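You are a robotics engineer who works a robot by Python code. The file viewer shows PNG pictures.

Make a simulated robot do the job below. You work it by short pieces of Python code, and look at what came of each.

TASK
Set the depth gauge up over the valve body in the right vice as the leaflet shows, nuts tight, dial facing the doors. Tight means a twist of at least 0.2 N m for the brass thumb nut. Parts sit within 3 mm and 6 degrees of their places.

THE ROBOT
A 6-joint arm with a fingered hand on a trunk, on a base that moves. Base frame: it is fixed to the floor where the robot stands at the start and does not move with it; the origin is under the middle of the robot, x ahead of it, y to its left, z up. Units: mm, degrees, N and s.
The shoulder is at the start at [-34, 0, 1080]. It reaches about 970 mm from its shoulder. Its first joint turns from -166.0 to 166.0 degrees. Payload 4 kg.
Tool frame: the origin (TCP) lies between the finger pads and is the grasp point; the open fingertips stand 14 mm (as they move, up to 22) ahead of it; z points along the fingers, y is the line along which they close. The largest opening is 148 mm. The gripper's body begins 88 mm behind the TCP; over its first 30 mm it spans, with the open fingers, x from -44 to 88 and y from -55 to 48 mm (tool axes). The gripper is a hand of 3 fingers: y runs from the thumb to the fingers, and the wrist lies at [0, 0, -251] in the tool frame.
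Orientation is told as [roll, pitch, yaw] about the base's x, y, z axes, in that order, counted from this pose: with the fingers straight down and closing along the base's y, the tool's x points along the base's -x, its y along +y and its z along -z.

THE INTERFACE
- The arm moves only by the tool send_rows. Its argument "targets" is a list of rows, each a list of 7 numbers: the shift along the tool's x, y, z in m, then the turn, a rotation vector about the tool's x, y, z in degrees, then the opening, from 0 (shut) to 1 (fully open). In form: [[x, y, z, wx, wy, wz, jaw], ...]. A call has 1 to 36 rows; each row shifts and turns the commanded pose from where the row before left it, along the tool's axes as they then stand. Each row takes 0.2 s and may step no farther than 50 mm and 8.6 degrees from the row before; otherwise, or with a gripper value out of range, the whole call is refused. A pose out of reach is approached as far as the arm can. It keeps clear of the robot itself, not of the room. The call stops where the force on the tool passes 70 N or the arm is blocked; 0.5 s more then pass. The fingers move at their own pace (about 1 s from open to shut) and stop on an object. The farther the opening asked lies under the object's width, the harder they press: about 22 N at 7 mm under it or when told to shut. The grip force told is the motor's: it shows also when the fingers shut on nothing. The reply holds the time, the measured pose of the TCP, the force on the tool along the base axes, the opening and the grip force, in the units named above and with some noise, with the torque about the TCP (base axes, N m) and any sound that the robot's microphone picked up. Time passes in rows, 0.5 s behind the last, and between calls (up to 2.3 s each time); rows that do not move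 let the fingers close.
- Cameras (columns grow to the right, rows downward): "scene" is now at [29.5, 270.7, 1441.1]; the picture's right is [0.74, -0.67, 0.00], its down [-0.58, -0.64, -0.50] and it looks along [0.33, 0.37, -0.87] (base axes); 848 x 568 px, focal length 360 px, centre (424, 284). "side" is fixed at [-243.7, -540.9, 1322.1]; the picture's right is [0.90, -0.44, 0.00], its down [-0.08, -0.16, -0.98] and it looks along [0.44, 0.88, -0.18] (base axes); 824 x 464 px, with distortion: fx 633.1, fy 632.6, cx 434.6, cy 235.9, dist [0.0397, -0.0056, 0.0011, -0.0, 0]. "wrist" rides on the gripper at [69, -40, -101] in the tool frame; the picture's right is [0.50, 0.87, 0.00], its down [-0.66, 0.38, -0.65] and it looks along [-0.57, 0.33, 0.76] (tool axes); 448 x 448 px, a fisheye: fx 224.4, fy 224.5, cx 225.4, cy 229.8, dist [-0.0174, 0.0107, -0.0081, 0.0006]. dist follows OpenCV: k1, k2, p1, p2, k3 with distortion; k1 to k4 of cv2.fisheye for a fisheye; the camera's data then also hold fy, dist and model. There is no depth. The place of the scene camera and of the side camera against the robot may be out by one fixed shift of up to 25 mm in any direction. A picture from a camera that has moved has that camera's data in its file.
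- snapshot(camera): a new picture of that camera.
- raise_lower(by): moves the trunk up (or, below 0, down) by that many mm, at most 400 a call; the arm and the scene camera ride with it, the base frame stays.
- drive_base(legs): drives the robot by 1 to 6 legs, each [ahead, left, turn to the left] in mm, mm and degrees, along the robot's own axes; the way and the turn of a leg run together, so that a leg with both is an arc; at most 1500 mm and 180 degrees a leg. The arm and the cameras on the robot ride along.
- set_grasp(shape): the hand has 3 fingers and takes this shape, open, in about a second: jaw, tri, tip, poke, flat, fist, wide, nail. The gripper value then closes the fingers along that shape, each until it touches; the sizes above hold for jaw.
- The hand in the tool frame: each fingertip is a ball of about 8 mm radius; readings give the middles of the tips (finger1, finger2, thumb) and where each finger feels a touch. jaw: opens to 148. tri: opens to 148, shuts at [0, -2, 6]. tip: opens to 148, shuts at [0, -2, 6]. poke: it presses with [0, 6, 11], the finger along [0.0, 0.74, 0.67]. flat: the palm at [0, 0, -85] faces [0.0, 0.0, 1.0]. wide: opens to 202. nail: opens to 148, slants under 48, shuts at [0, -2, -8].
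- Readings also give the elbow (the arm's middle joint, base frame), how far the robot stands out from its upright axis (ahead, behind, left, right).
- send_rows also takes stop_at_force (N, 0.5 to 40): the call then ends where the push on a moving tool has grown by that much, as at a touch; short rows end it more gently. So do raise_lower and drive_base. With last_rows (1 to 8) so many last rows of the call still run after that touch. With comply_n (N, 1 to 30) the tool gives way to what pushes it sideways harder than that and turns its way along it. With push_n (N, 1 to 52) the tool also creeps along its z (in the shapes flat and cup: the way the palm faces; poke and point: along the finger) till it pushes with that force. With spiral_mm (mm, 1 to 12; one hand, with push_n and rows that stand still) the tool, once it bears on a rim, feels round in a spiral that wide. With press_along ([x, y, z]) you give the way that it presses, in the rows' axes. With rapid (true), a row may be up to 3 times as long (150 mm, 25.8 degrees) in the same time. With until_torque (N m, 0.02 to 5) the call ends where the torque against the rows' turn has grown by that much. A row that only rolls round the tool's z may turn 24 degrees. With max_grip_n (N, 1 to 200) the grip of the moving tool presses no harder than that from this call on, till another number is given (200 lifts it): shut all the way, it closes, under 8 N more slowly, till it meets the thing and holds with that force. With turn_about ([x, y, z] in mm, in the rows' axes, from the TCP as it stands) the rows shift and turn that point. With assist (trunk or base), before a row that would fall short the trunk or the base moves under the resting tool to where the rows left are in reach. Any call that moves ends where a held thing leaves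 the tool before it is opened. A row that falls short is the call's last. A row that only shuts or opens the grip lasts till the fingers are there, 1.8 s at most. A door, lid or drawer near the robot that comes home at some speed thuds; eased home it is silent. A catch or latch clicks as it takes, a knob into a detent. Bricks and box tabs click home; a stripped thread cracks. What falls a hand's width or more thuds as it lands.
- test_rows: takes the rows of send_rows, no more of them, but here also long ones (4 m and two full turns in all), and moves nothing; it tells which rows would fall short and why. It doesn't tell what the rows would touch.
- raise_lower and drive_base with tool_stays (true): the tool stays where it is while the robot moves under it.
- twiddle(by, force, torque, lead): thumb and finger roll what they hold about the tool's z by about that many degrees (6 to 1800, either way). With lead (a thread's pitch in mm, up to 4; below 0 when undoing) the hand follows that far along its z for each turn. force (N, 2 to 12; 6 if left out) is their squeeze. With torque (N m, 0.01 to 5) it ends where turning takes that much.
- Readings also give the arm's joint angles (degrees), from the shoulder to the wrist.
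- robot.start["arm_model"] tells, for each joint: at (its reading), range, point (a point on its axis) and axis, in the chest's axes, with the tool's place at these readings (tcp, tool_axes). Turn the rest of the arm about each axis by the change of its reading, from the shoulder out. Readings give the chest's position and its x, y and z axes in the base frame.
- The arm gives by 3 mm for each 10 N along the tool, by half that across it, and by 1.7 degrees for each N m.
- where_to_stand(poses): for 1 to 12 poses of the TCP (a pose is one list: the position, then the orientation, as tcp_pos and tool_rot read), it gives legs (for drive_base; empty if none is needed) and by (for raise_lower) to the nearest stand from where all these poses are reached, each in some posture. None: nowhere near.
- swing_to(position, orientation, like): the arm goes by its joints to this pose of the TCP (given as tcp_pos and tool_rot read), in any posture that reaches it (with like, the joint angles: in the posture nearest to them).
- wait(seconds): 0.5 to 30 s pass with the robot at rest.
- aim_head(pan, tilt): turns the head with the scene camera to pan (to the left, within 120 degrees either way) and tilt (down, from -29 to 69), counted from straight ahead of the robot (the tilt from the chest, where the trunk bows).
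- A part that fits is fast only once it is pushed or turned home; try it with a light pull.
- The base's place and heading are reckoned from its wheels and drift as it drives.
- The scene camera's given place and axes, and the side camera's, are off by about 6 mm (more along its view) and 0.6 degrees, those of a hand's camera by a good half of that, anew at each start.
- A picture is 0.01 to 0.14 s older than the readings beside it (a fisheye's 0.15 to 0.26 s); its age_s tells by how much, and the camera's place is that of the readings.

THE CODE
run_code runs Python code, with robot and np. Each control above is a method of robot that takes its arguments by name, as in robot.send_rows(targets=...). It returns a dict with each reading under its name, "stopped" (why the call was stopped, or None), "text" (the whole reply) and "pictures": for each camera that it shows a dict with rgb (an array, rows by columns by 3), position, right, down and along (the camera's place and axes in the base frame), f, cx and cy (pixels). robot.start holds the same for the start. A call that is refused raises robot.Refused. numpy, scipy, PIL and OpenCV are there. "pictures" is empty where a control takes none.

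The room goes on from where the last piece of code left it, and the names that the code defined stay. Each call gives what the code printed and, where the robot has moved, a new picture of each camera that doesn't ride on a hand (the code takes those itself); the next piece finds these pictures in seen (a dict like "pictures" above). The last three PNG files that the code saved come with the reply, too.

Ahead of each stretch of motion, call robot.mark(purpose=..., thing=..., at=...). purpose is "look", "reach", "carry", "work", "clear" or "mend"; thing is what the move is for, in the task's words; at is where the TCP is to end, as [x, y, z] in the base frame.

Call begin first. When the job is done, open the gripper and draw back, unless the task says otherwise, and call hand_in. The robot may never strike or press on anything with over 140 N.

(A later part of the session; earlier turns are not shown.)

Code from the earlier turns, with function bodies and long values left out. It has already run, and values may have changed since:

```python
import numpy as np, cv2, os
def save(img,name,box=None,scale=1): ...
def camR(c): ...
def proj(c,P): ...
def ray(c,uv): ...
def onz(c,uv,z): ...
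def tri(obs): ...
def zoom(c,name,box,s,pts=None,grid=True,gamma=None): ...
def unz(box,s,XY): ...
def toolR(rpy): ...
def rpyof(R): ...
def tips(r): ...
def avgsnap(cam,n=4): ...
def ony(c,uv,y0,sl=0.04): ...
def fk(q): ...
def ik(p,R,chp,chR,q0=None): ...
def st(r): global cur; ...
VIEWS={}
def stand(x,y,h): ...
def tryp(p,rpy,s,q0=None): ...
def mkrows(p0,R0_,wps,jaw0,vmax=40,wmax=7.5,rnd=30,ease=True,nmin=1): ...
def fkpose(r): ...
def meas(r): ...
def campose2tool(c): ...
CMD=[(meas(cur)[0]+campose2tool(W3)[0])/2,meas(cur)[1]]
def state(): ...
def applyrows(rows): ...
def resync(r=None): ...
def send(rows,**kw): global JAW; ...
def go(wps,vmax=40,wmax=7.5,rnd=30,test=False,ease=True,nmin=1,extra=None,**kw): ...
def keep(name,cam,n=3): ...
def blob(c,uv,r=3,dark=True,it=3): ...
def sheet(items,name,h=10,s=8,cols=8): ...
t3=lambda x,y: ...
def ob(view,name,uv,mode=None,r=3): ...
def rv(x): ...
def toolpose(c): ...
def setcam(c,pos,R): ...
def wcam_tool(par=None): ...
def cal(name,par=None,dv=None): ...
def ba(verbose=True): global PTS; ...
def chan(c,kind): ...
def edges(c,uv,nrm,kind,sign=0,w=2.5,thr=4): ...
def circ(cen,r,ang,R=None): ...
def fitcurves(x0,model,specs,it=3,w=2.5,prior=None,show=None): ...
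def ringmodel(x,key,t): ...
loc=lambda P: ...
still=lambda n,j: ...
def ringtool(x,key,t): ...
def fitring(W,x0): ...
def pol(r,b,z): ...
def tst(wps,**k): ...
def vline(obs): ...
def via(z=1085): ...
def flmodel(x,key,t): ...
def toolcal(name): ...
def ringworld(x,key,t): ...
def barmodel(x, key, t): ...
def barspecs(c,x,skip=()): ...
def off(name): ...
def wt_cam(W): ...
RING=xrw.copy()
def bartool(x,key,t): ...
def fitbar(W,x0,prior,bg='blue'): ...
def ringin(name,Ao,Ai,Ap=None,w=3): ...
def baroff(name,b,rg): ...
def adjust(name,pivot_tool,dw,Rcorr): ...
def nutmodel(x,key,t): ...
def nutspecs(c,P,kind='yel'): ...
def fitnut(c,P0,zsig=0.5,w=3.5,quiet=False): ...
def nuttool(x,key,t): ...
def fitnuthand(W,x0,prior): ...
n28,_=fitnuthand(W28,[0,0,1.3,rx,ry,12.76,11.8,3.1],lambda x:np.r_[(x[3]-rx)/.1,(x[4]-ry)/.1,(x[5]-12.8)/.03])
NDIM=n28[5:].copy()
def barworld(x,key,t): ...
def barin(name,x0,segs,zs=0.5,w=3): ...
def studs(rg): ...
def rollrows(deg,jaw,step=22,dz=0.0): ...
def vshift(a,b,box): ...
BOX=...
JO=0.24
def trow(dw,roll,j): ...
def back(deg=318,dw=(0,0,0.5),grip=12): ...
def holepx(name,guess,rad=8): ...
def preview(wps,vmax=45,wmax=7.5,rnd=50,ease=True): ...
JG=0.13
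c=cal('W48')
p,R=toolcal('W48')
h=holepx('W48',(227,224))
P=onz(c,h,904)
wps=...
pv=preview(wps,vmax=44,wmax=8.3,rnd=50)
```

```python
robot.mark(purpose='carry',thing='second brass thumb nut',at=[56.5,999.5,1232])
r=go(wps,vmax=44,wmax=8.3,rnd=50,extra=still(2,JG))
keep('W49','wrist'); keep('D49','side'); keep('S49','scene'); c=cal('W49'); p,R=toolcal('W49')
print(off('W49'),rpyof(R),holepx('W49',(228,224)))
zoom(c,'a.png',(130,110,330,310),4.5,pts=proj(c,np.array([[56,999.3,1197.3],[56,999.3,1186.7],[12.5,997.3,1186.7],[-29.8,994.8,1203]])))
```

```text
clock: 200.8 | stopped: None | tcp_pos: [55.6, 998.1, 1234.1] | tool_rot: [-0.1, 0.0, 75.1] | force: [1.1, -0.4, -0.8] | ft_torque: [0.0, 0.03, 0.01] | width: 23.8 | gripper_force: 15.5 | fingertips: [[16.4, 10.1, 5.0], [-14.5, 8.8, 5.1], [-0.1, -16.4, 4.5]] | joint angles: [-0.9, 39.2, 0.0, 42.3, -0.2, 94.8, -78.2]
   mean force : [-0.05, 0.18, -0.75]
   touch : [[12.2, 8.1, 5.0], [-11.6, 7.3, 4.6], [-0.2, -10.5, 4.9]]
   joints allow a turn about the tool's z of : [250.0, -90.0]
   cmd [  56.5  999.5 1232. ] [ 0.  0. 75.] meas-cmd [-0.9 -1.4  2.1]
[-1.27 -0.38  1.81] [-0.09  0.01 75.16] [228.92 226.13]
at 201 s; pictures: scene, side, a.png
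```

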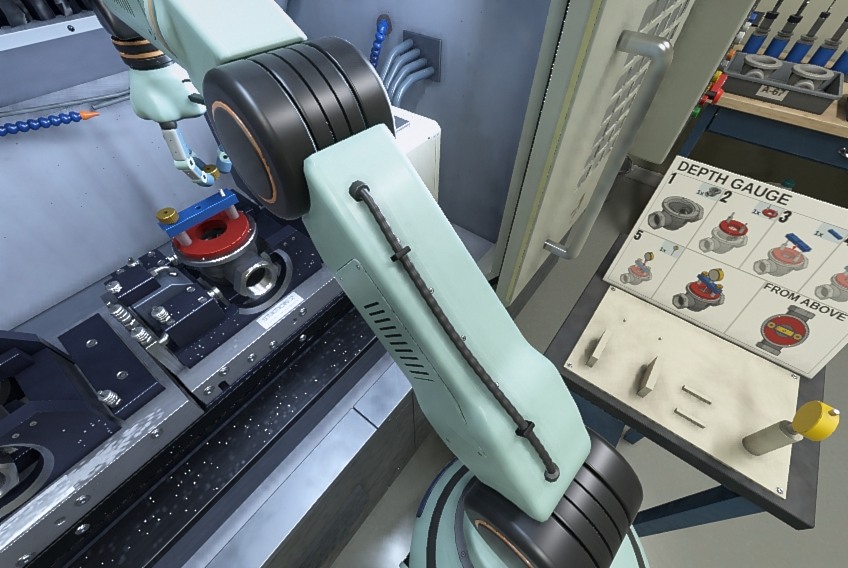

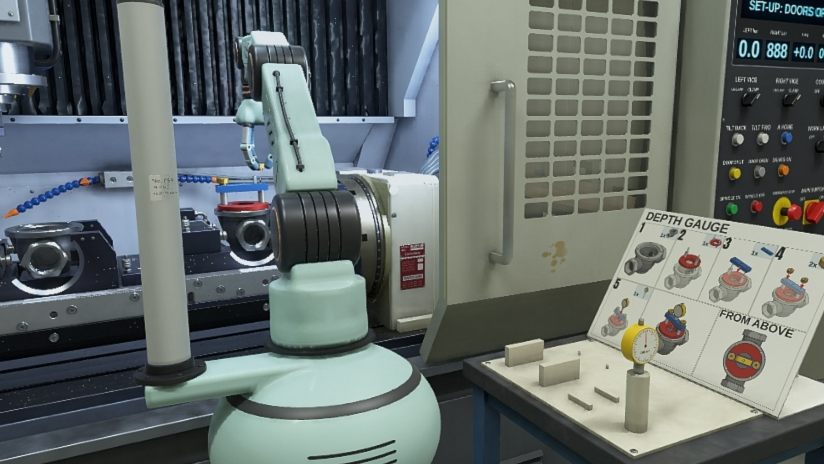

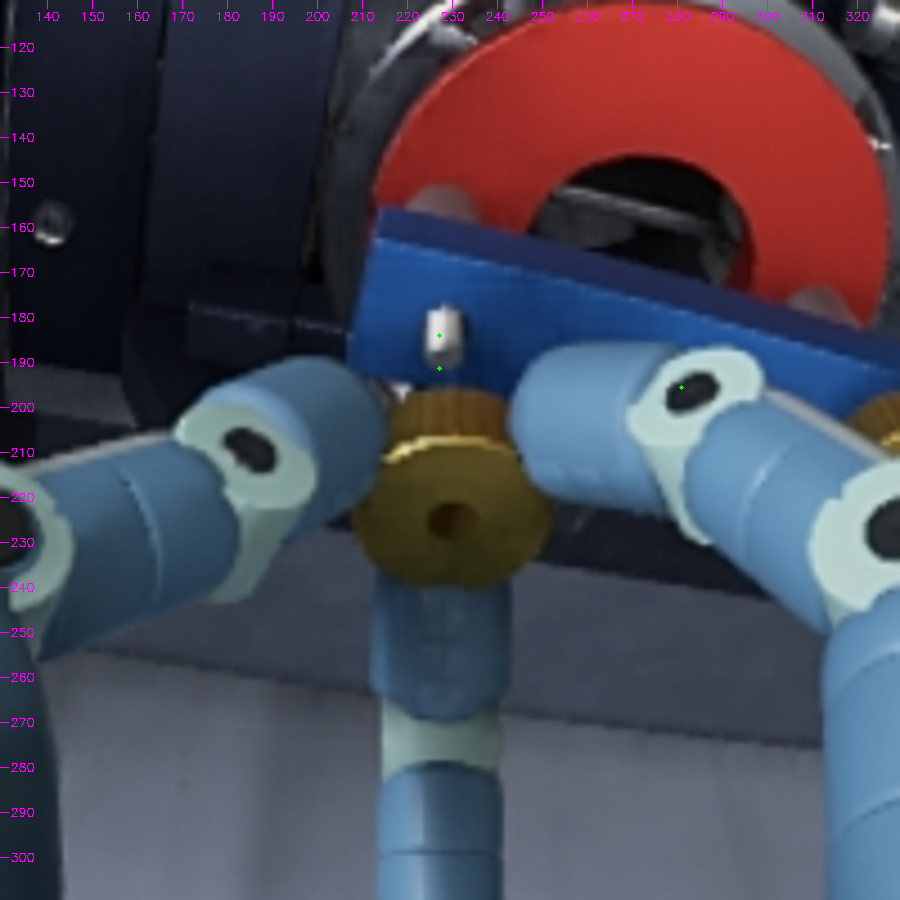

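```python
print(RING)
zoom(c,'a.png',(200,150,270,245),10)
zoom(c,'b.png',(150,60,400,260),4)
```

```text
[  14.97  995.61 1140.86    0.14    0.22    3.12]
at 201 s; pictures: a.png, b.png
```

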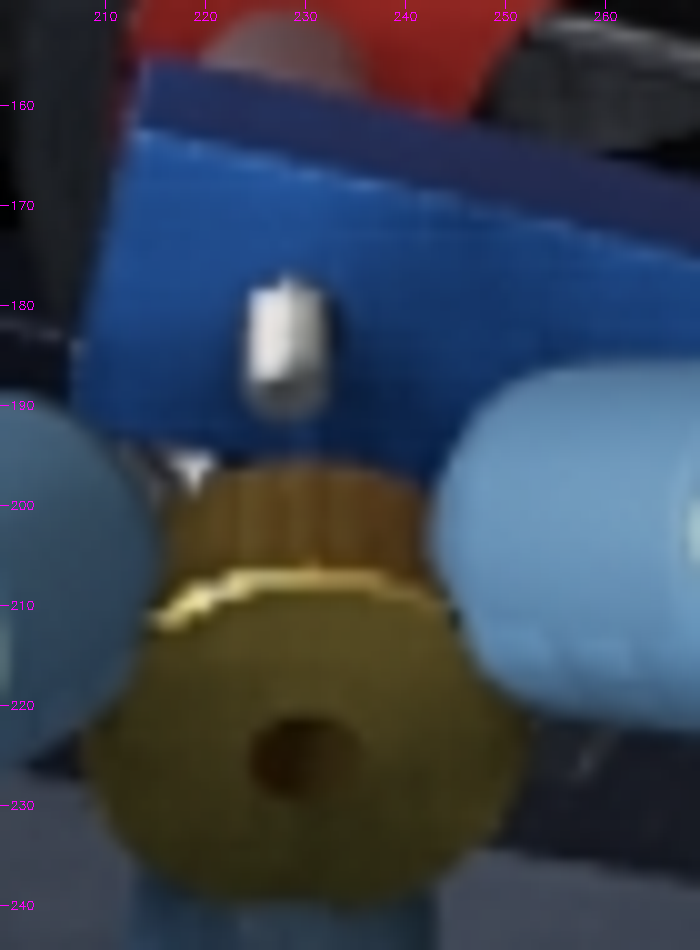

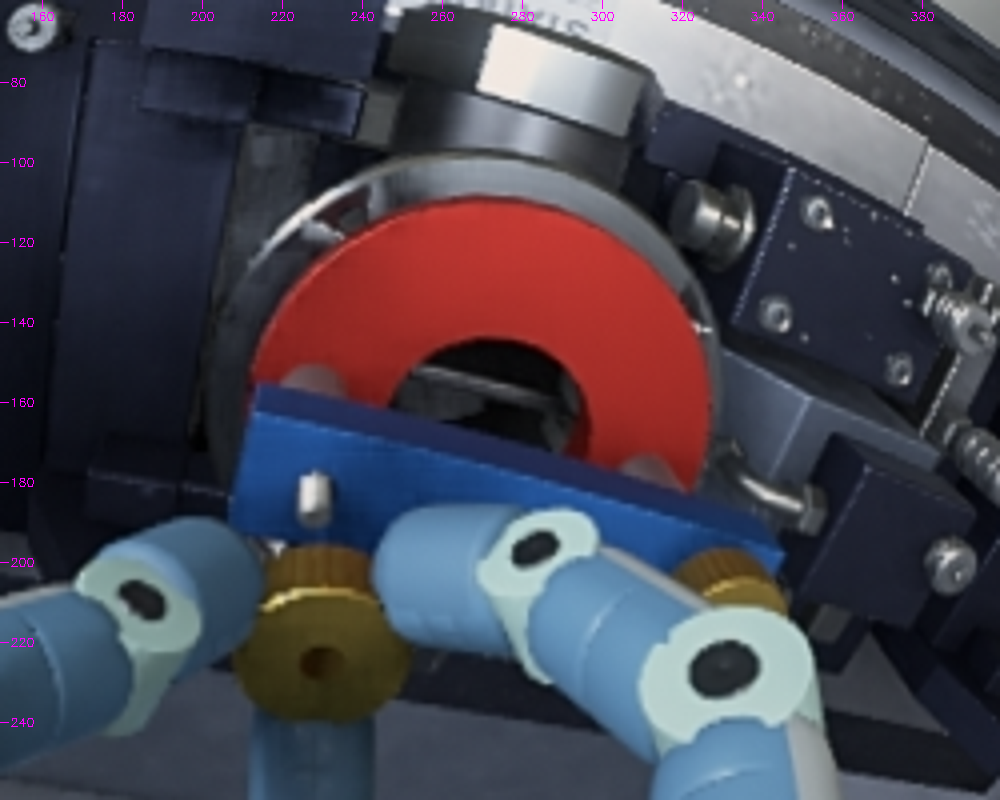

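```python
bx,pp=barin('W49',np.array([12.5,996,1186.7,1.0]),[('y-',np.linspace(-0.5,0.95,25),'b'),('x+',np.linspace(-0.8,0.6,8),'b'),('y+',np.linspace(0.6,0.95,5),'b')],w=4)
rg,pp2=ringin('W49',np.arange(195,345,5.),np.arange(225,330,8.),w=4)
print('stud top px',[onz(c,(228.2,187.9),z) for z in (1197.3,)], 'base',onz(c,(228.2,180.6),1186.7))
nB,pp3=fitnuthand(VIEWS['W49'],np.r_[0,0.5,-0.7,0,0,NDIM],lambda x:np.r_[(x[5:]-NDIM)/0.05,(x[2]+0.8)/0.5,x[3:5]/3])
n48,pp4=fitnuthand(VIEWS['W48'],np.r_[0,0,-0.7,0,0,NDIM],lambda x:np.r_[(x[5:]-NDIM)/0.05,(x[2]+0.8)/0.5,x[3:5]/3])
zoom(c,'a.png',(190,100,350,250),6,pts=np.vstack([pp,pp2,pp3]))
print(p, bx[:3]+rv([0,0,bx[3]])@[43,0,10.6])
```

```text
fit [  12.9   995.53 1186.93    1.55] +- [0.11 0.25 0.54 0.12] ['25:0.09', '8:0.19', '4:0.50']
fit [  14.7   995.35 1144.56    0.05   -0.05    3.12] +- [0.2  0.09 0.55 0.16 0.16 0.15] ['30:0.10', '14:0.32']
stud top px [array([  55.92,  996.42, 1197.3 ])] base [  55.91  996.25 1186.7 ]
fit [ 0.02  1.14 -0.43 -0.82 -3.39 12.8  12.26  3.17] +- [0.26 0.16 0.38 0.72 0.5  0.05 0.05 0.05] ['12:0.25', '22:0.21', '15:0.20', '18:0.25']
fit [-0.47  0.07 -0.07 -1.   -0.41 12.75 12.28  3.23] +- [0.37 0.22 0.53 0.52 0.45 0.08 0.05 0.04] ['15:0.21', '22:0.10', '15:0.10', '24:0.10']
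[  55.23  999.12 1233.81] [  55.89  996.69 1197.53]
at 201 s; pictures: a.png
```

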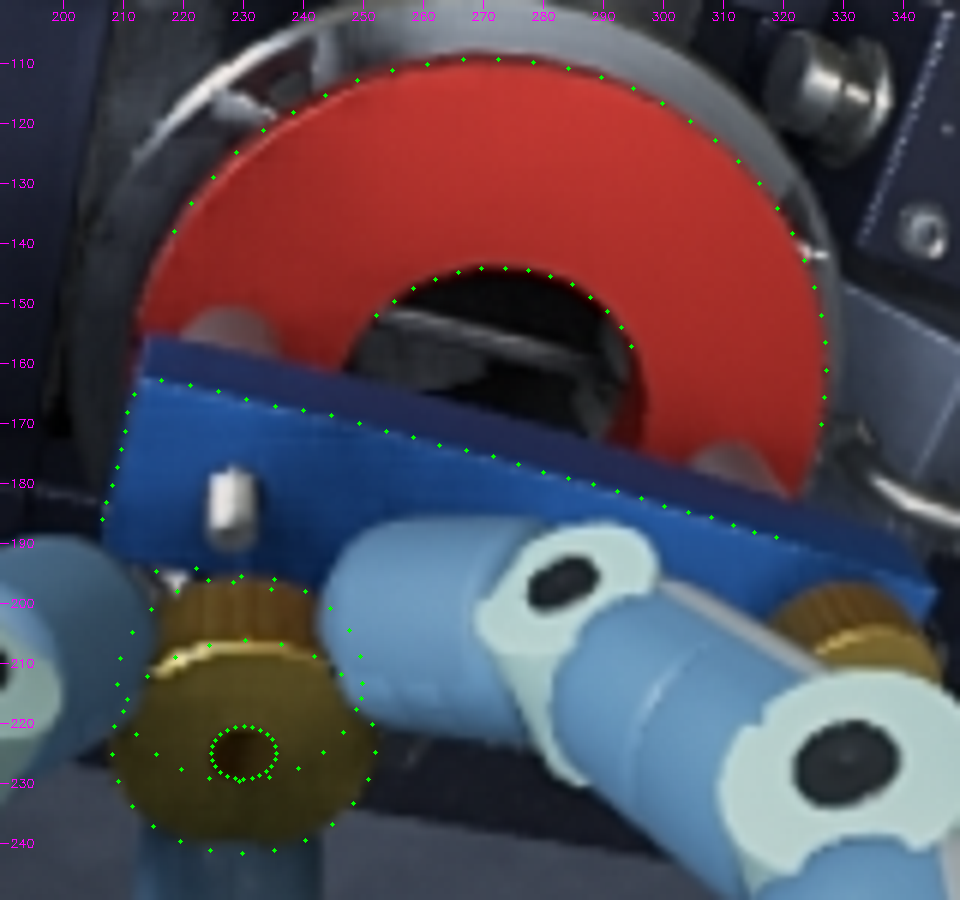

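```python
def intool(name,uv,zt):
    ct=wt_cam(VIEWS[name]); return onz(ct,uv,zt)
nt=intool('W49',(229.8,225.2),-0.7); print(nt, intool('W48',(227.9,224.25),-0.7))
p,R=toolcal('W49'); nw=p+R@nt; d=np.array([55.9,996.5])-nw[:2]; print(nw,d)
r=go([(CMD[0]+[d[0],d[1],-3],None)],vmax=3,extra=still(2,JG))
keep('W50','wrist'); c=cal('W50'); p,R=toolcal('W50')
bx,pp=barin('W50',np.array([12.9,995.5,1186.9,1.5]),[('y-',np.linspace(-0.5,0.95,25),'b'),('x+',np.linspace(-0.8,0.6,8),'b')],w=3,zs=0.05)
print(p,p+R@nt,bx[:3]+rv([0,0,bx[3]])@[43,0,10.6])
zoom(c,'a.png',(200,150,270,245),10,pts=proj(c,np.array([[55.9,996.5,1197.3],[55.9,996.5,1186.8],p+R@nt,[*(p+R@nt)[:2],1197.3]])))
```

```text
[-0.01  0.96 -0.7 ] [ 0.06 -0.35 -0.7 ]
[  54.3   999.38 1234.51] [ 1.6  -2.88]
clock: 201.7 | stopped: None | tcp_pos: [57.8, 997.0, 1231.7] | tool_rot: [-0.1, 0.0, 75.1] | force: [-0.2, -0.6, -1.8] | ft_torque: [0.03, -0.03, -0.01] | width: 23.9 | gripper_force: 15.5 | fingertips: [[16.4, 10.1, 5.0], [-14.5, 8.8, 5.1], [-0.5, -16.2, 3.5]] | joint angles: [-0.7, 38.4, 0.0, 44.2, -0.2, 93.7, -78.3]
   mean force : [-0.11, 0.1, -0.52]
   touch : [[11.9, 7.8, 5.3], [-10.8, 6.8, 4.7], [-0.5, -10.7, 5.5]]
   joints allow a turn about the tool's z of : [250.0, -90.0]
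   cmd [  58.1   996.62 1229.  ] [ 0.  0. 75.] meas-cmd [-0.3   0.38  2.7 ]
fit [  14.01  995.94 1186.9     1.59] +- [0.09 0.07 0.05 0.12] ['24:0.11', '8:0.11']
[  57.23  997.03 1231.26] [  56.3   997.28 1231.96] [  56.99  997.14 1197.5 ]
at 202 s; pictures: scene, side, a.png
```

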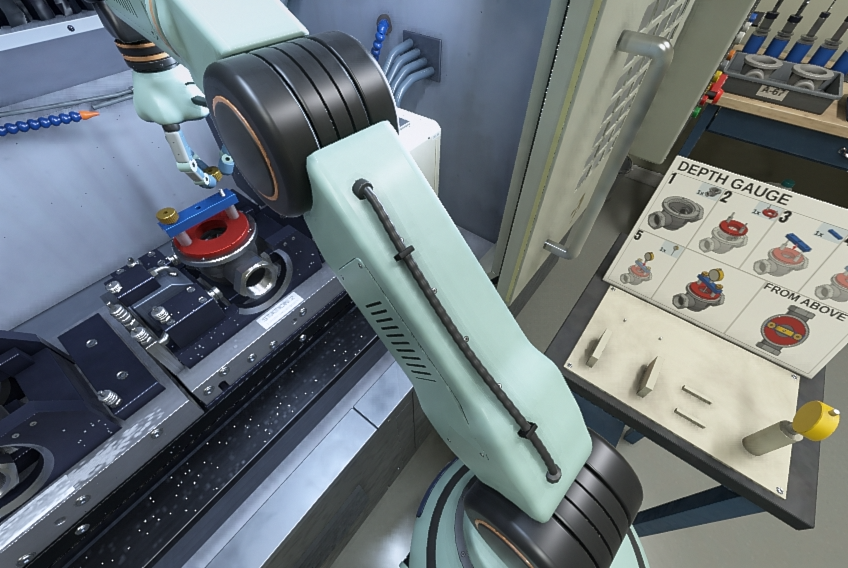

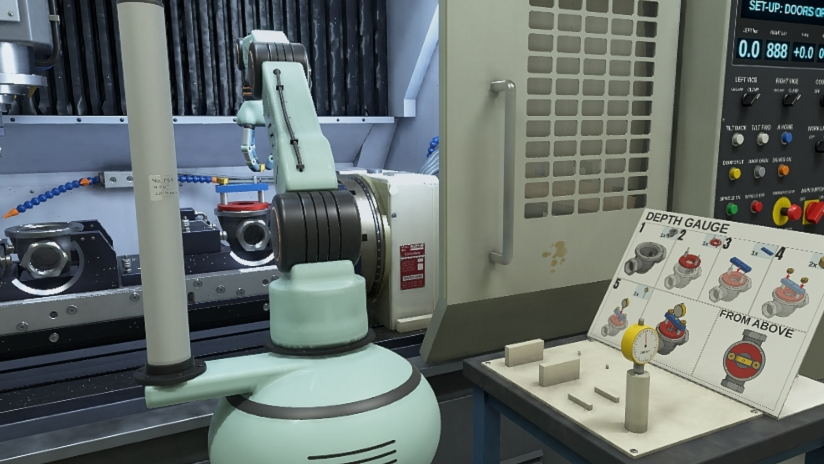

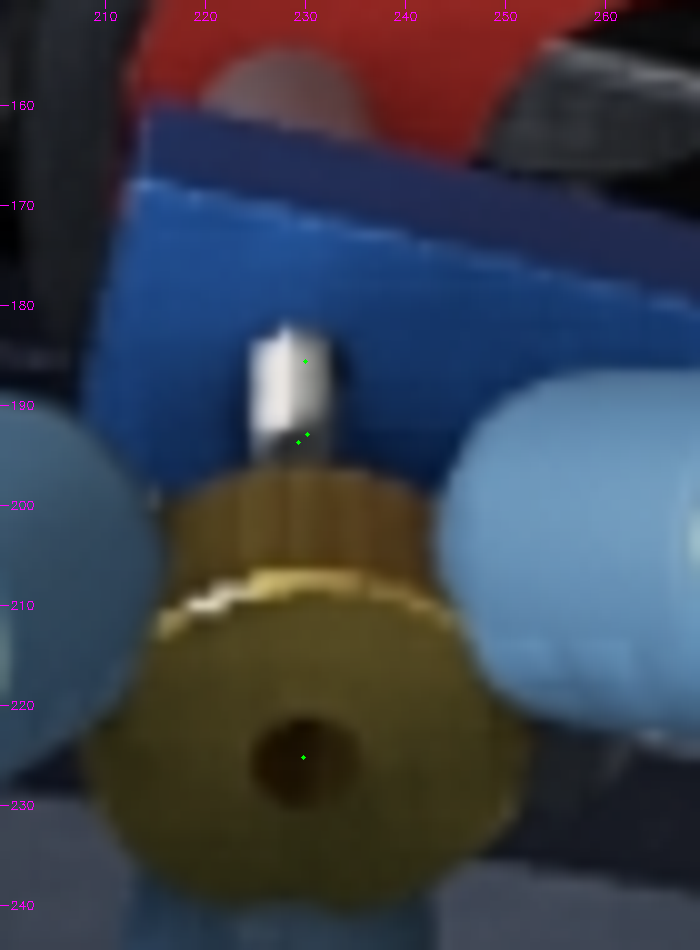

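```python
robot.mark(purpose='carry',thing='second brass thumb nut',at=[57.3,997,1207])
rows=[trow([0.25,-0.1,-4.5],0,JG),trow([0.25,0,-4.5],0,JG),trow([0,0,-4.5],0,JG)]+[trow([0,0,-1.5],0,JG) for i in range(9)]
CMD0=state()
r=send(rows,stop_at_force=2)
keep('W51','wrist'); keep('D51','side'); c=cal('W51'); p,R=toolcal('W51'); print(p)
zoom(c,'a.png',(130,130,330,330),4.5)
zoom(VIEWS['D51'],'b.png',(205,160,285,220),9)
```

```text
clock: 204.5 | stopped: stopped in row 12: the force on the tool changed by as much as was asked; the commanded pose now lies on the row's line, as far along as the tool got | tcp_pos: [58.3, 996.3, 1207.9] | tool_rot: [-0.1, 0.1, 75.1] | force: [1.6, 0.0, -1.6] | ft_torque: [0.01, -0.01, 0.01] | width: 24.0 | gripper_force: 9.8 | fingertips: [[17.5, 9.9, 5.5], [-16.3, 7.8, 4.5], [0.5, -17.2, 5.4]] | joint angles: [-0.7, 37.6, 0.0, 49.6, -0.2, 89.1, -78.4]
   touch : [[11.1, 8.3, 6.1], [-10.3, 6.8, 4.4], [-0.5, -11.3, 4.4]]
   joints allow a turn about the tool's z of : [250.0, -90.0]
   stopped in row 12 : the force on the tool changed by as much as was asked; the commanded pose now lies on the row's line, as far along as the tool got
   resynced [  57.94  997.56 1207.41]
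[  57.94  997.56 1207.41]
at 205 s; pictures: scene, side, a.png, b.png
```

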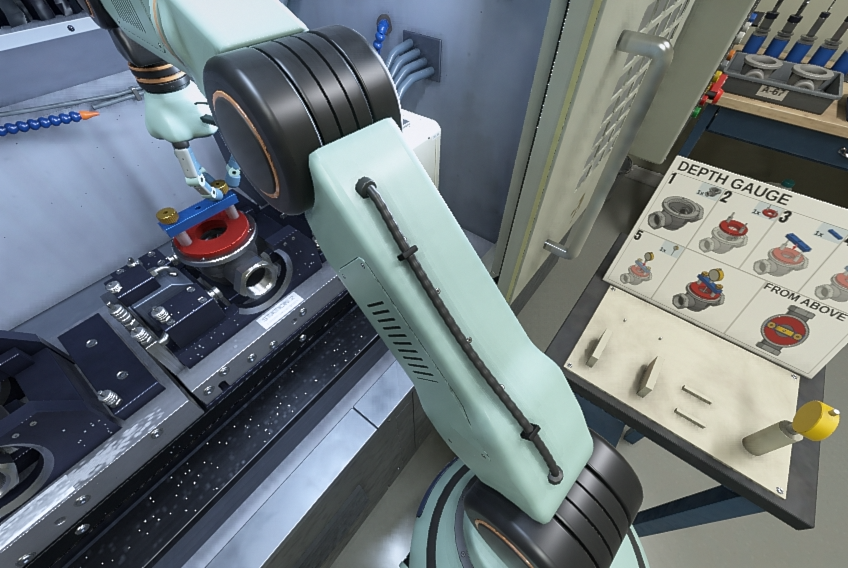

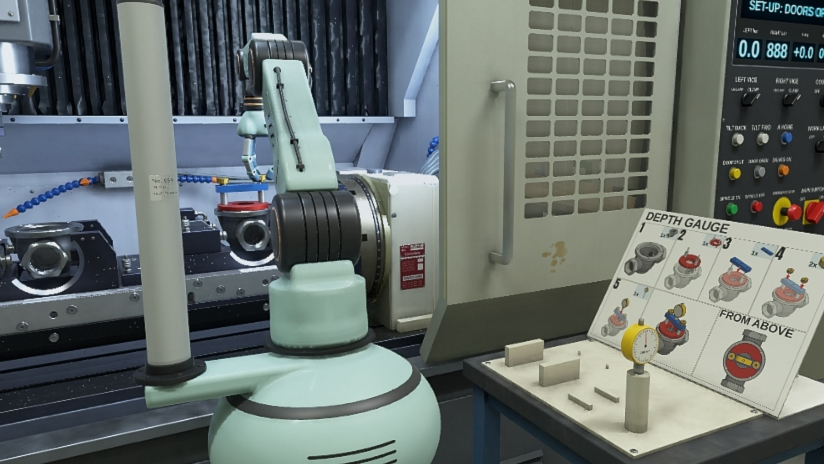

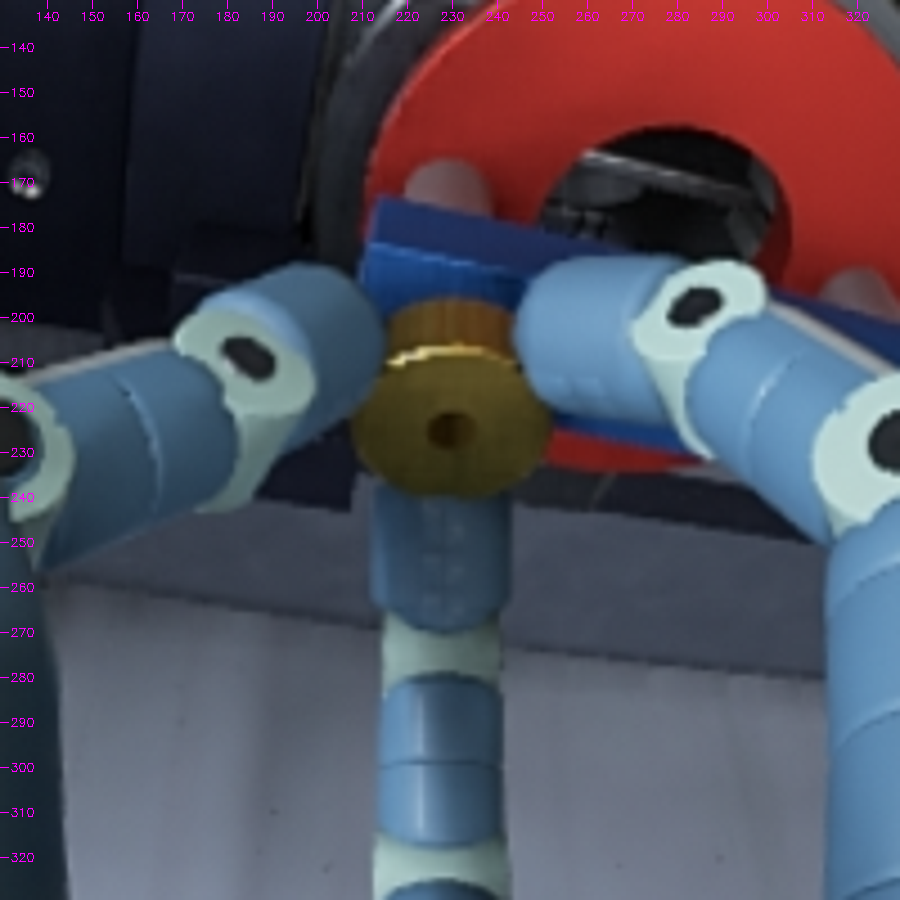

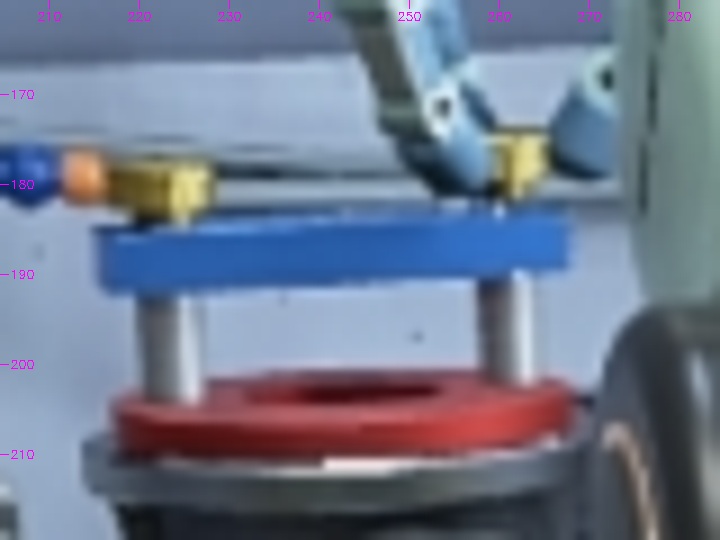

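```python
CMD[1]=CMD0[1].copy()
robot.mark(purpose='work',thing='second brass thumb nut',at=[57.5,997,1206])
def stroke(deg,jaw,tq,push=3,step=20):
    R0=CMD[1].copy(); r=send(rollrows(deg,jaw,step=step),push_n=push,until_torque=tq)
    if not r['stopped']: CMD[1]=R0@rv([0,0,deg])
    return r
r=stroke(238,JG,0.15)
print(r['text'])
keep('W52','wrist'); keep('D52','side'); c=cal('W52'); p,R=toolcal('W52'); print(p,holepx('W52',(229,225)))
print({k:vshift('D34','D52',b) for k,b in BOX.items()})
zoom(c,'a.png',(130,130,330,330),4.5)
zoom(VIEWS['D52'],'b.png',(205,160,285,220),9)
```

```text
clock: 207.4 | stopped: None | tcp_pos: [57.8, 997.8, 1205.0] | tool_rot: [-0.5, 0.1, -163.0] | force: [-1.7, 2.4, 2.5] | ft_torque: [0.0, 0.0, 0.01] | width: 24.1 | gripper_force: 16.3 | fingertips: [[16.8, 9.5, 5.2], [-15.1, 8.8, 4.3], [0.5, -17.2, 5.4]] | joint angles: [-0.7, 37.2, 0.0, 50.7, -0.1, 88.0, 159.7]
   touch : [[11.9, 6.9, 4.8], [-11.3, 6.5, 4.0], [-0.1, -11.5, 5.6]]
   joints allow a turn about the tool's z of : [10.0, -330.0]
   resynced [  58.07  998.53 1204.89]
clock: 207.4
tcp_pos: [57.8, 997.8, 1205.0]
tool_rot: [-0.5, 0.1, -163.0]
force: [-1.7, 2.4, 2.5]
ft_torque: [0.0, 0.0, 0.01]
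width: 24.1
gripper_force: 16.3
shape: tip
fingertips: [[16.8, 9.5, 5.2], [-15.1, 8.8, 4.3], [0.5, -17.2, 5.4]]
touch: [[11.9, 6.9, 4.8], [-11.3, 6.5, 4.0], [-0.1, -11.5, 5.6]]
joint angles: [-0.7, 37.2, 0.0, 50.7, -0.1, 88.0, 159.7]
elbow: [37.2, 650.2, 1427.2]
joints allow a turn about the tool's z of: [10.0, -330.0]
trunk travel left (down, up): [-318.0, -1.0]
robot x, y, heading: [18.8, 381.9, 86.2]
stands out: [703.0, 260.0, 355.0, 260.0]
chest position: [19.6, 346.1, 1170.7]
chest axes: [[0.0683, 0.9955, -0.0658], [-0.9977, 0.0684, -0.0002], [0.0043, 0.0656, 0.9978]]
head pan, tilt: [-45.0, 50.1]
[  58.07  998.53 1204.89] [228.94 225.43]
{'bridgeL': np.float64(-0.06), 'bridgeR': np.float64(-0.08), 'ringL': np.float64(-0.1), 'ringLb': np.float64(-0.02), 'ringR': np.float64(0.1), 'flange': np.float64(0.24)}
at 207 s; pictures: scene, side, a.png, b.png
```

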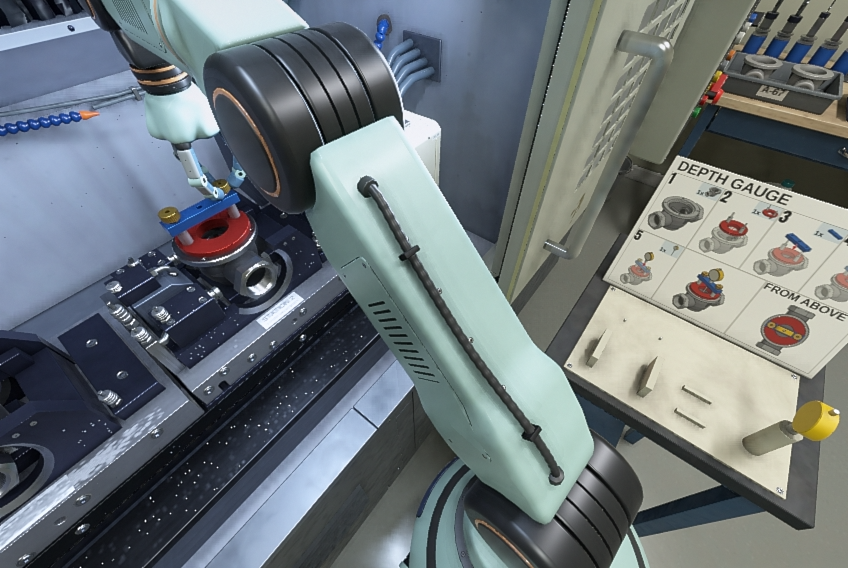

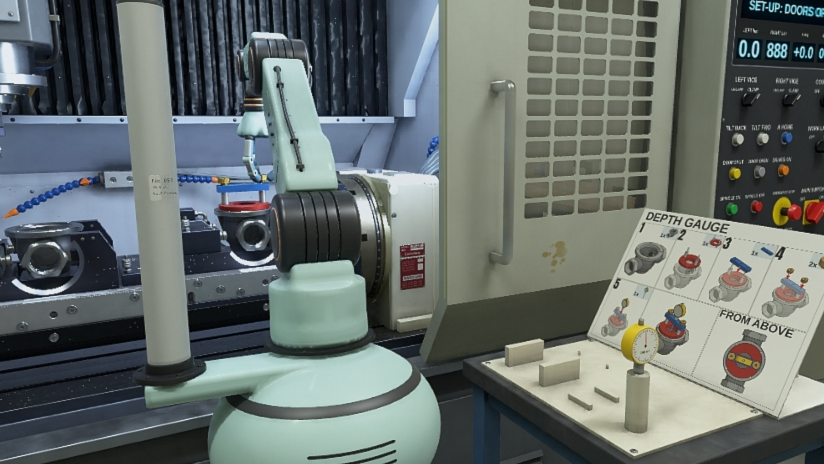

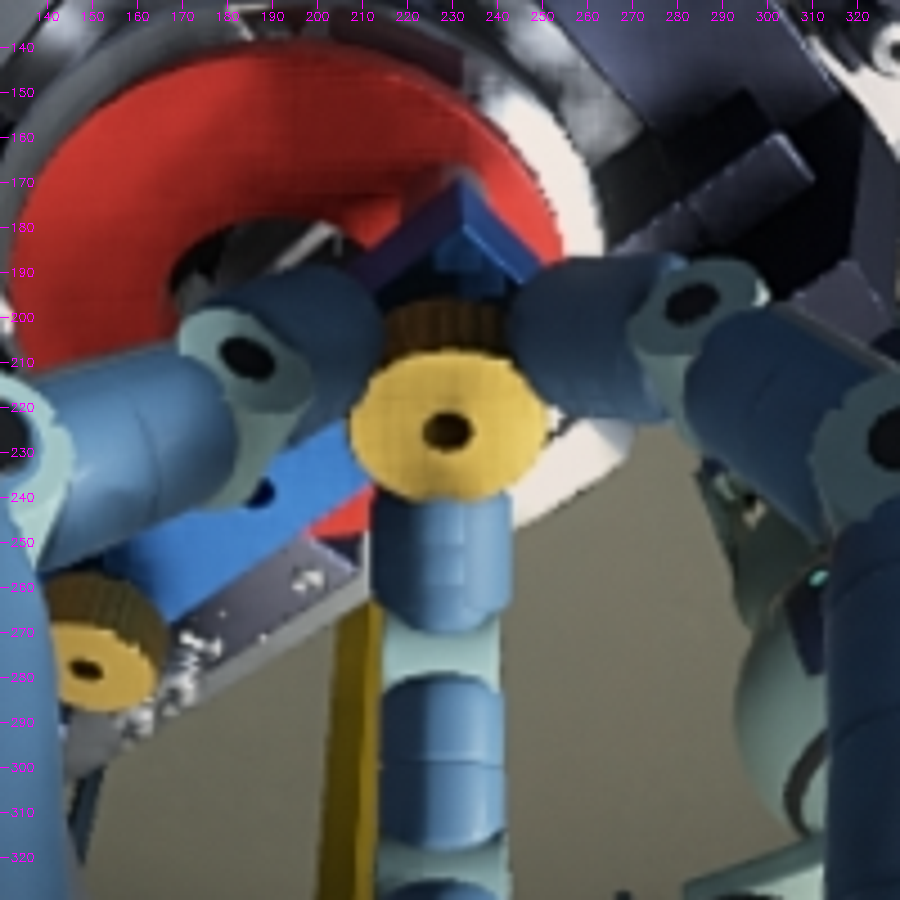

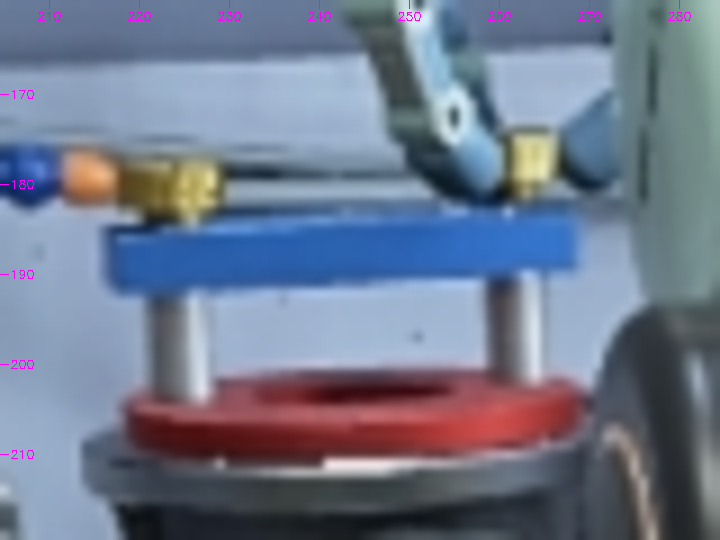

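```python
print(p+R@intool('W52',(228.9,225.4),-1.3))
def back(deg,dw,jaw):
    rows=[trow([0,0,0.5*dw[2]],0,JO),[0,0,0,0,0,0,JO]]+rollrows(-deg,JO,step=24)
    R1=CMD[1]@rv([0,0,-deg]); d=R1.T@np.array([dw[0],dw[1],0.5*dw[2]],float)/1000
    rows+=[[float(d[0]),float(d[1]),float(d[2]),0,0,0,JO],[0,0,0,0,0,0,jaw]]
    return send(rows)
r=back(324,(-0.7,-0.2,1.4),JG)
keep('W53','wrist'); keep('D53','side'); c=cal('W53'); p,R=toolcal('W53'); print(p,holepx('W53',(229,225)))
zoom(c,'a.png',(130,130,330,330),4.5)
zoom(VIEWS['D53'],'b.png',(205,160,285,220),9)
```

```text
[  58.19  998.21 1206.18]
clock: 213.0 | stopped: None | tcp_pos: [57.1, 996.4, 1205.4] | tool_rot: [-0.1, -0.3, 160.9] | force: [2.1, 1.6, 0.4] | ft_torque: [0.0, 0.01, -0.05] | width: 24.5 | gripper_force: 12.5 | fingertips: [[16.8, 9.5, 5.2], [-15.1, 8.8, 4.3], [-0.7, -19.2, 5.1]] | joint angles: [-0.6, 37.1, 0.0, 50.8, 0.2, 88.2, -164.2]
   touch : [[11.1, 6.7, 4.5], [-10.6, 6.5, 4.3], [-1.8, -13.3, 4.9]]
   joints allow a turn about the tool's z of : [330.0, 0.0]
   cmd [  57.37  998.33 1206.29] [  0.   0. 161.] meas-cmd [-0.27 -1.93 -0.89]
[  57.49  996.88 1205.31] [227.42 225.58]
at 213 s; pictures: scene, side, a.png, b.png
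```

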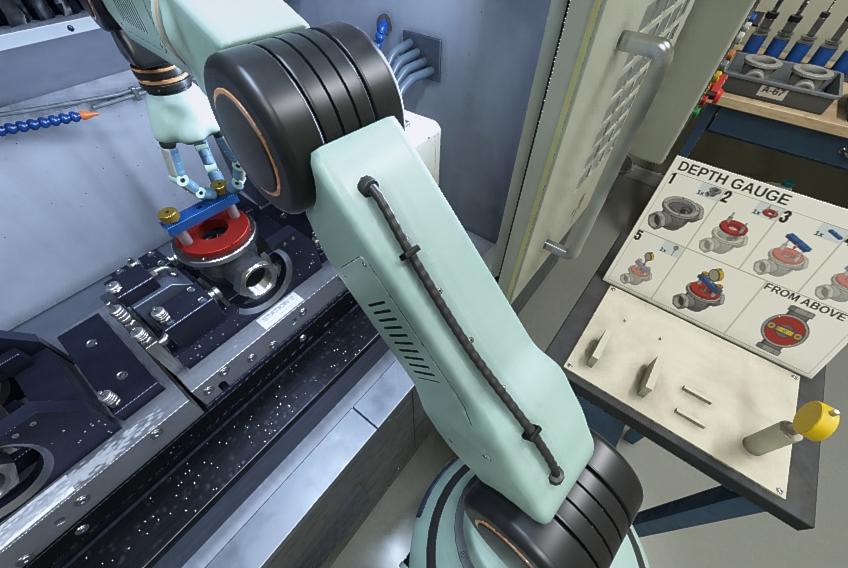

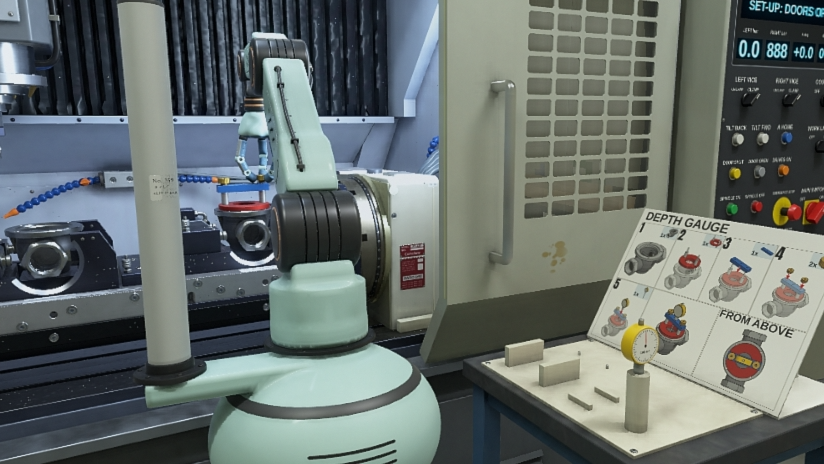

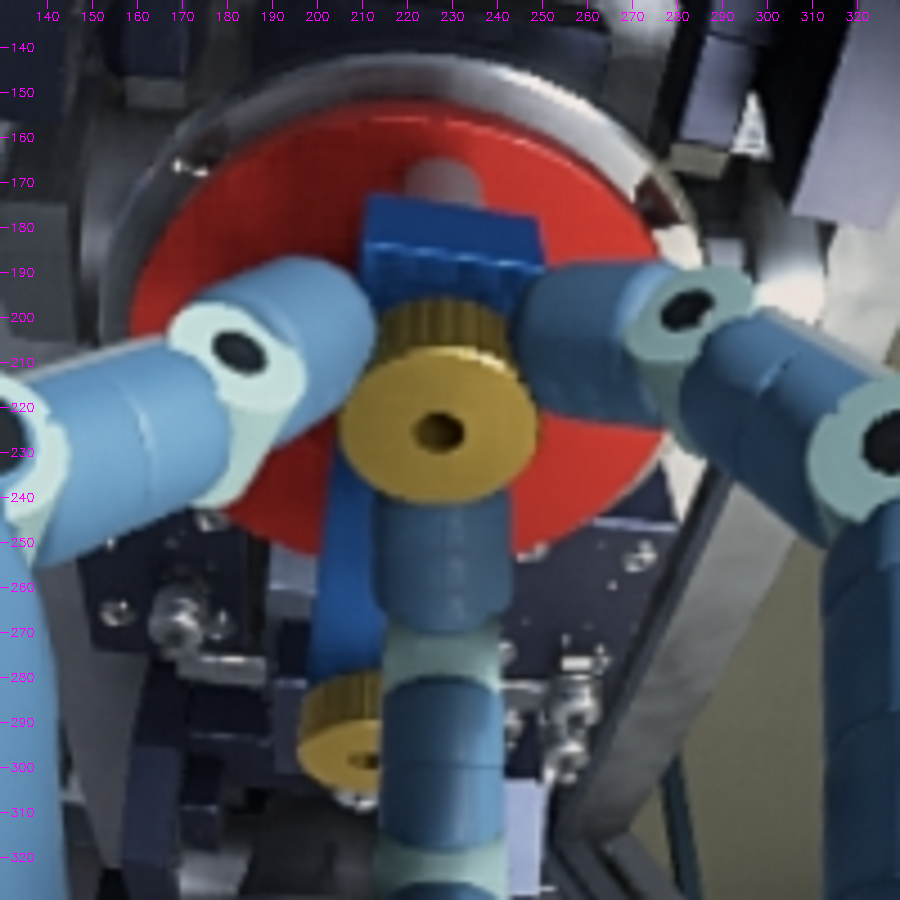

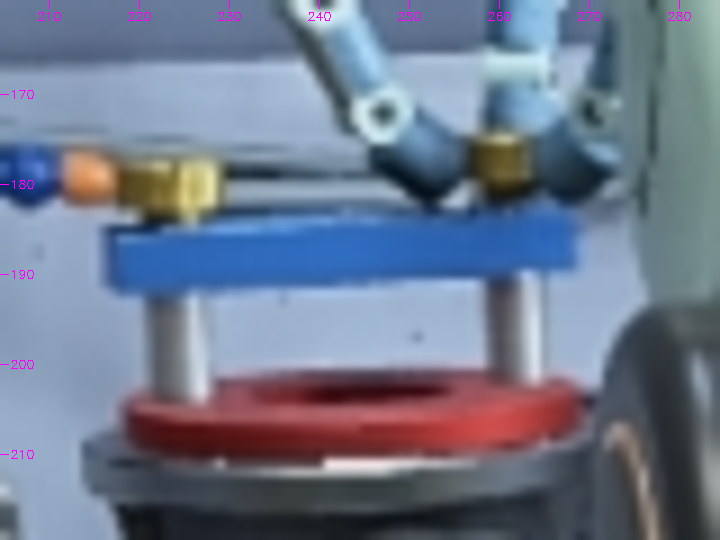

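```python
def cyc(i,dz=1.2):
    r=stroke(324,JG,0.15,step=21)
    keep('W%d'%i,'wrist'); p,R=toolcal('W%d'%i); print('   tool',p,'hole',holepx('W%d'%i,(228,225)))
    if r['stopped']: return r,True
    # centre on the middle of the ring's play
    dw=np.r_[np.clip(np.array([57.6,998.3])-p[:2],-0.8,0.8)*0.5,dz]
    r=back(324,dw,JG)
    return r,False
for i in (54,55):
    r,done=cyc(i)
    if done: break
keep('W56','wrist'); keep('D56','side'); c=cal('W56'); p,R=toolcal('W56'); print(p,holepx('W56',(229,225)))
zoom(c,'a.png',(130,130,330,330),4.5)
zoom(VIEWS['D56'],'b.png',(205,160,285,220),9)
```

```text
clock: 216.7 | stopped: None | tcp_pos: [58.7, 996.9, 1202.9] | tool_rot: [0.0, -0.1, -163.3] | force: [2.3, 2.5, 3.5] | ft_torque: [0.03, -0.02, 0.02] | width: 24.7 | gripper_force: 17.9 | fingertips: [[14.5, 9.3, 4.5], [-15.1, 8.8, 4.3], [-0.2, -18.1, 5.4]] | joint angles: [-0.7, 37.2, 0.0, 51.0, -0.1, 88.0, 160.0]
   touch : [[10.2, 5.8, 4.6], [-10.9, 6.1, 4.0], [-0.1, -12.9, 5.0]]
   joints allow a turn about the tool's z of : [10.0, -330.0]
   resynced [  58.85  996.58 1202.79]
   tool [  58.85  996.58 1202.79] hole [227.21 226.72]
clock: 222.7 | stopped: None | tcp_pos: [57.7, 995.8, 1201.7] | tool_rot: [0.0, -0.1, 161.0] | force: [-0.8, 1.1, 0.0] | ft_torque: [0.03, -0.02, 0.02] | width: 26.7 | gripper_force: 21.4 | fingertips: [[15.5, 9.4, 4.1], [-13.5, 7.5, 4.2], [-0.2, -18.1, 5.4]] | joint angles: [-0.7, 37.0, 0.0, 51.4, 0.0, 87.7, -164.2]
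   touch : [[11.6, 5.8, 3.6], [-9.4, 6.1, 3.7], [1.3, -12.9, 5.0]]
   joints allow a turn about the tool's z of : [330.0, 0.0]
   cmd [  58.45  996.98 1203.99] [  0.   0. 161.] meas-cmd [-0.75 -1.18 -2.29]
clock: 226.6 | stopped: None | tcp_pos: [57.3, 995.9, 1199.6] | tool_rot: [-0.2, 0.0, -163.3] | force: [-1.7, 0.3, 4.1] | ft_torque: [0.02, -0.05, 0.05] | width: 26.8 | gripper_force: 22.2 | fingertips: [[15.5, 9.4, 4.1], [-13.5, 7.5, 4.2], [-0.3, -18.1, 4.1]] | joint angles: [-0.7, 36.9, 0.0, 52.0, 0.0, 87.1, 160.1]
   touch : [[12.6, 6.1, 4.9], [-10.0, 5.5, 4.0], [1.0, -14.1, 4.5]]
   joints allow a turn about the tool's z of : [10.0, -330.0]
   resynced [  56.77  996.21 1199.91]
   tool [  56.77  996.21 1199.91] hole [227.18 227.46]
clock: 232.4 | stopped: None | tcp_pos: [58.1, 996.6, 1199.1] | tool_rot: [-0.1, 0.2, 161.0] | force: [0.5, 0.2, -0.7] | ft_torque: [0.02, 0.01, -0.02] | width: 25.5 | gripper_force: 19.3 | fingertips: [[15.3, 9.2, 3.9], [-15.3, 9.2, 4.2], [-0.4, -18.4, 4.5]] | joint angles: [-0.7, 37.2, 0.0, 51.6, -0.1, 87.4, -164.2]
   touch : [[11.5, 6.8, 4.8], [-11.0, 6.8, 5.4], [0.5, -12.6, 5.2]]
   joints allow a turn about the tool's z of : [330.0, 0.0]
   cmd [  57.17  996.61 1201.11] [  0.   0. 161.] meas-cmd [ 0.93 -0.01 -2.01]
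[  57.86  996.67 1199.16] [227.13 230.1 ]
at 232 s; pictures: scene, side, a.png, b.png
```

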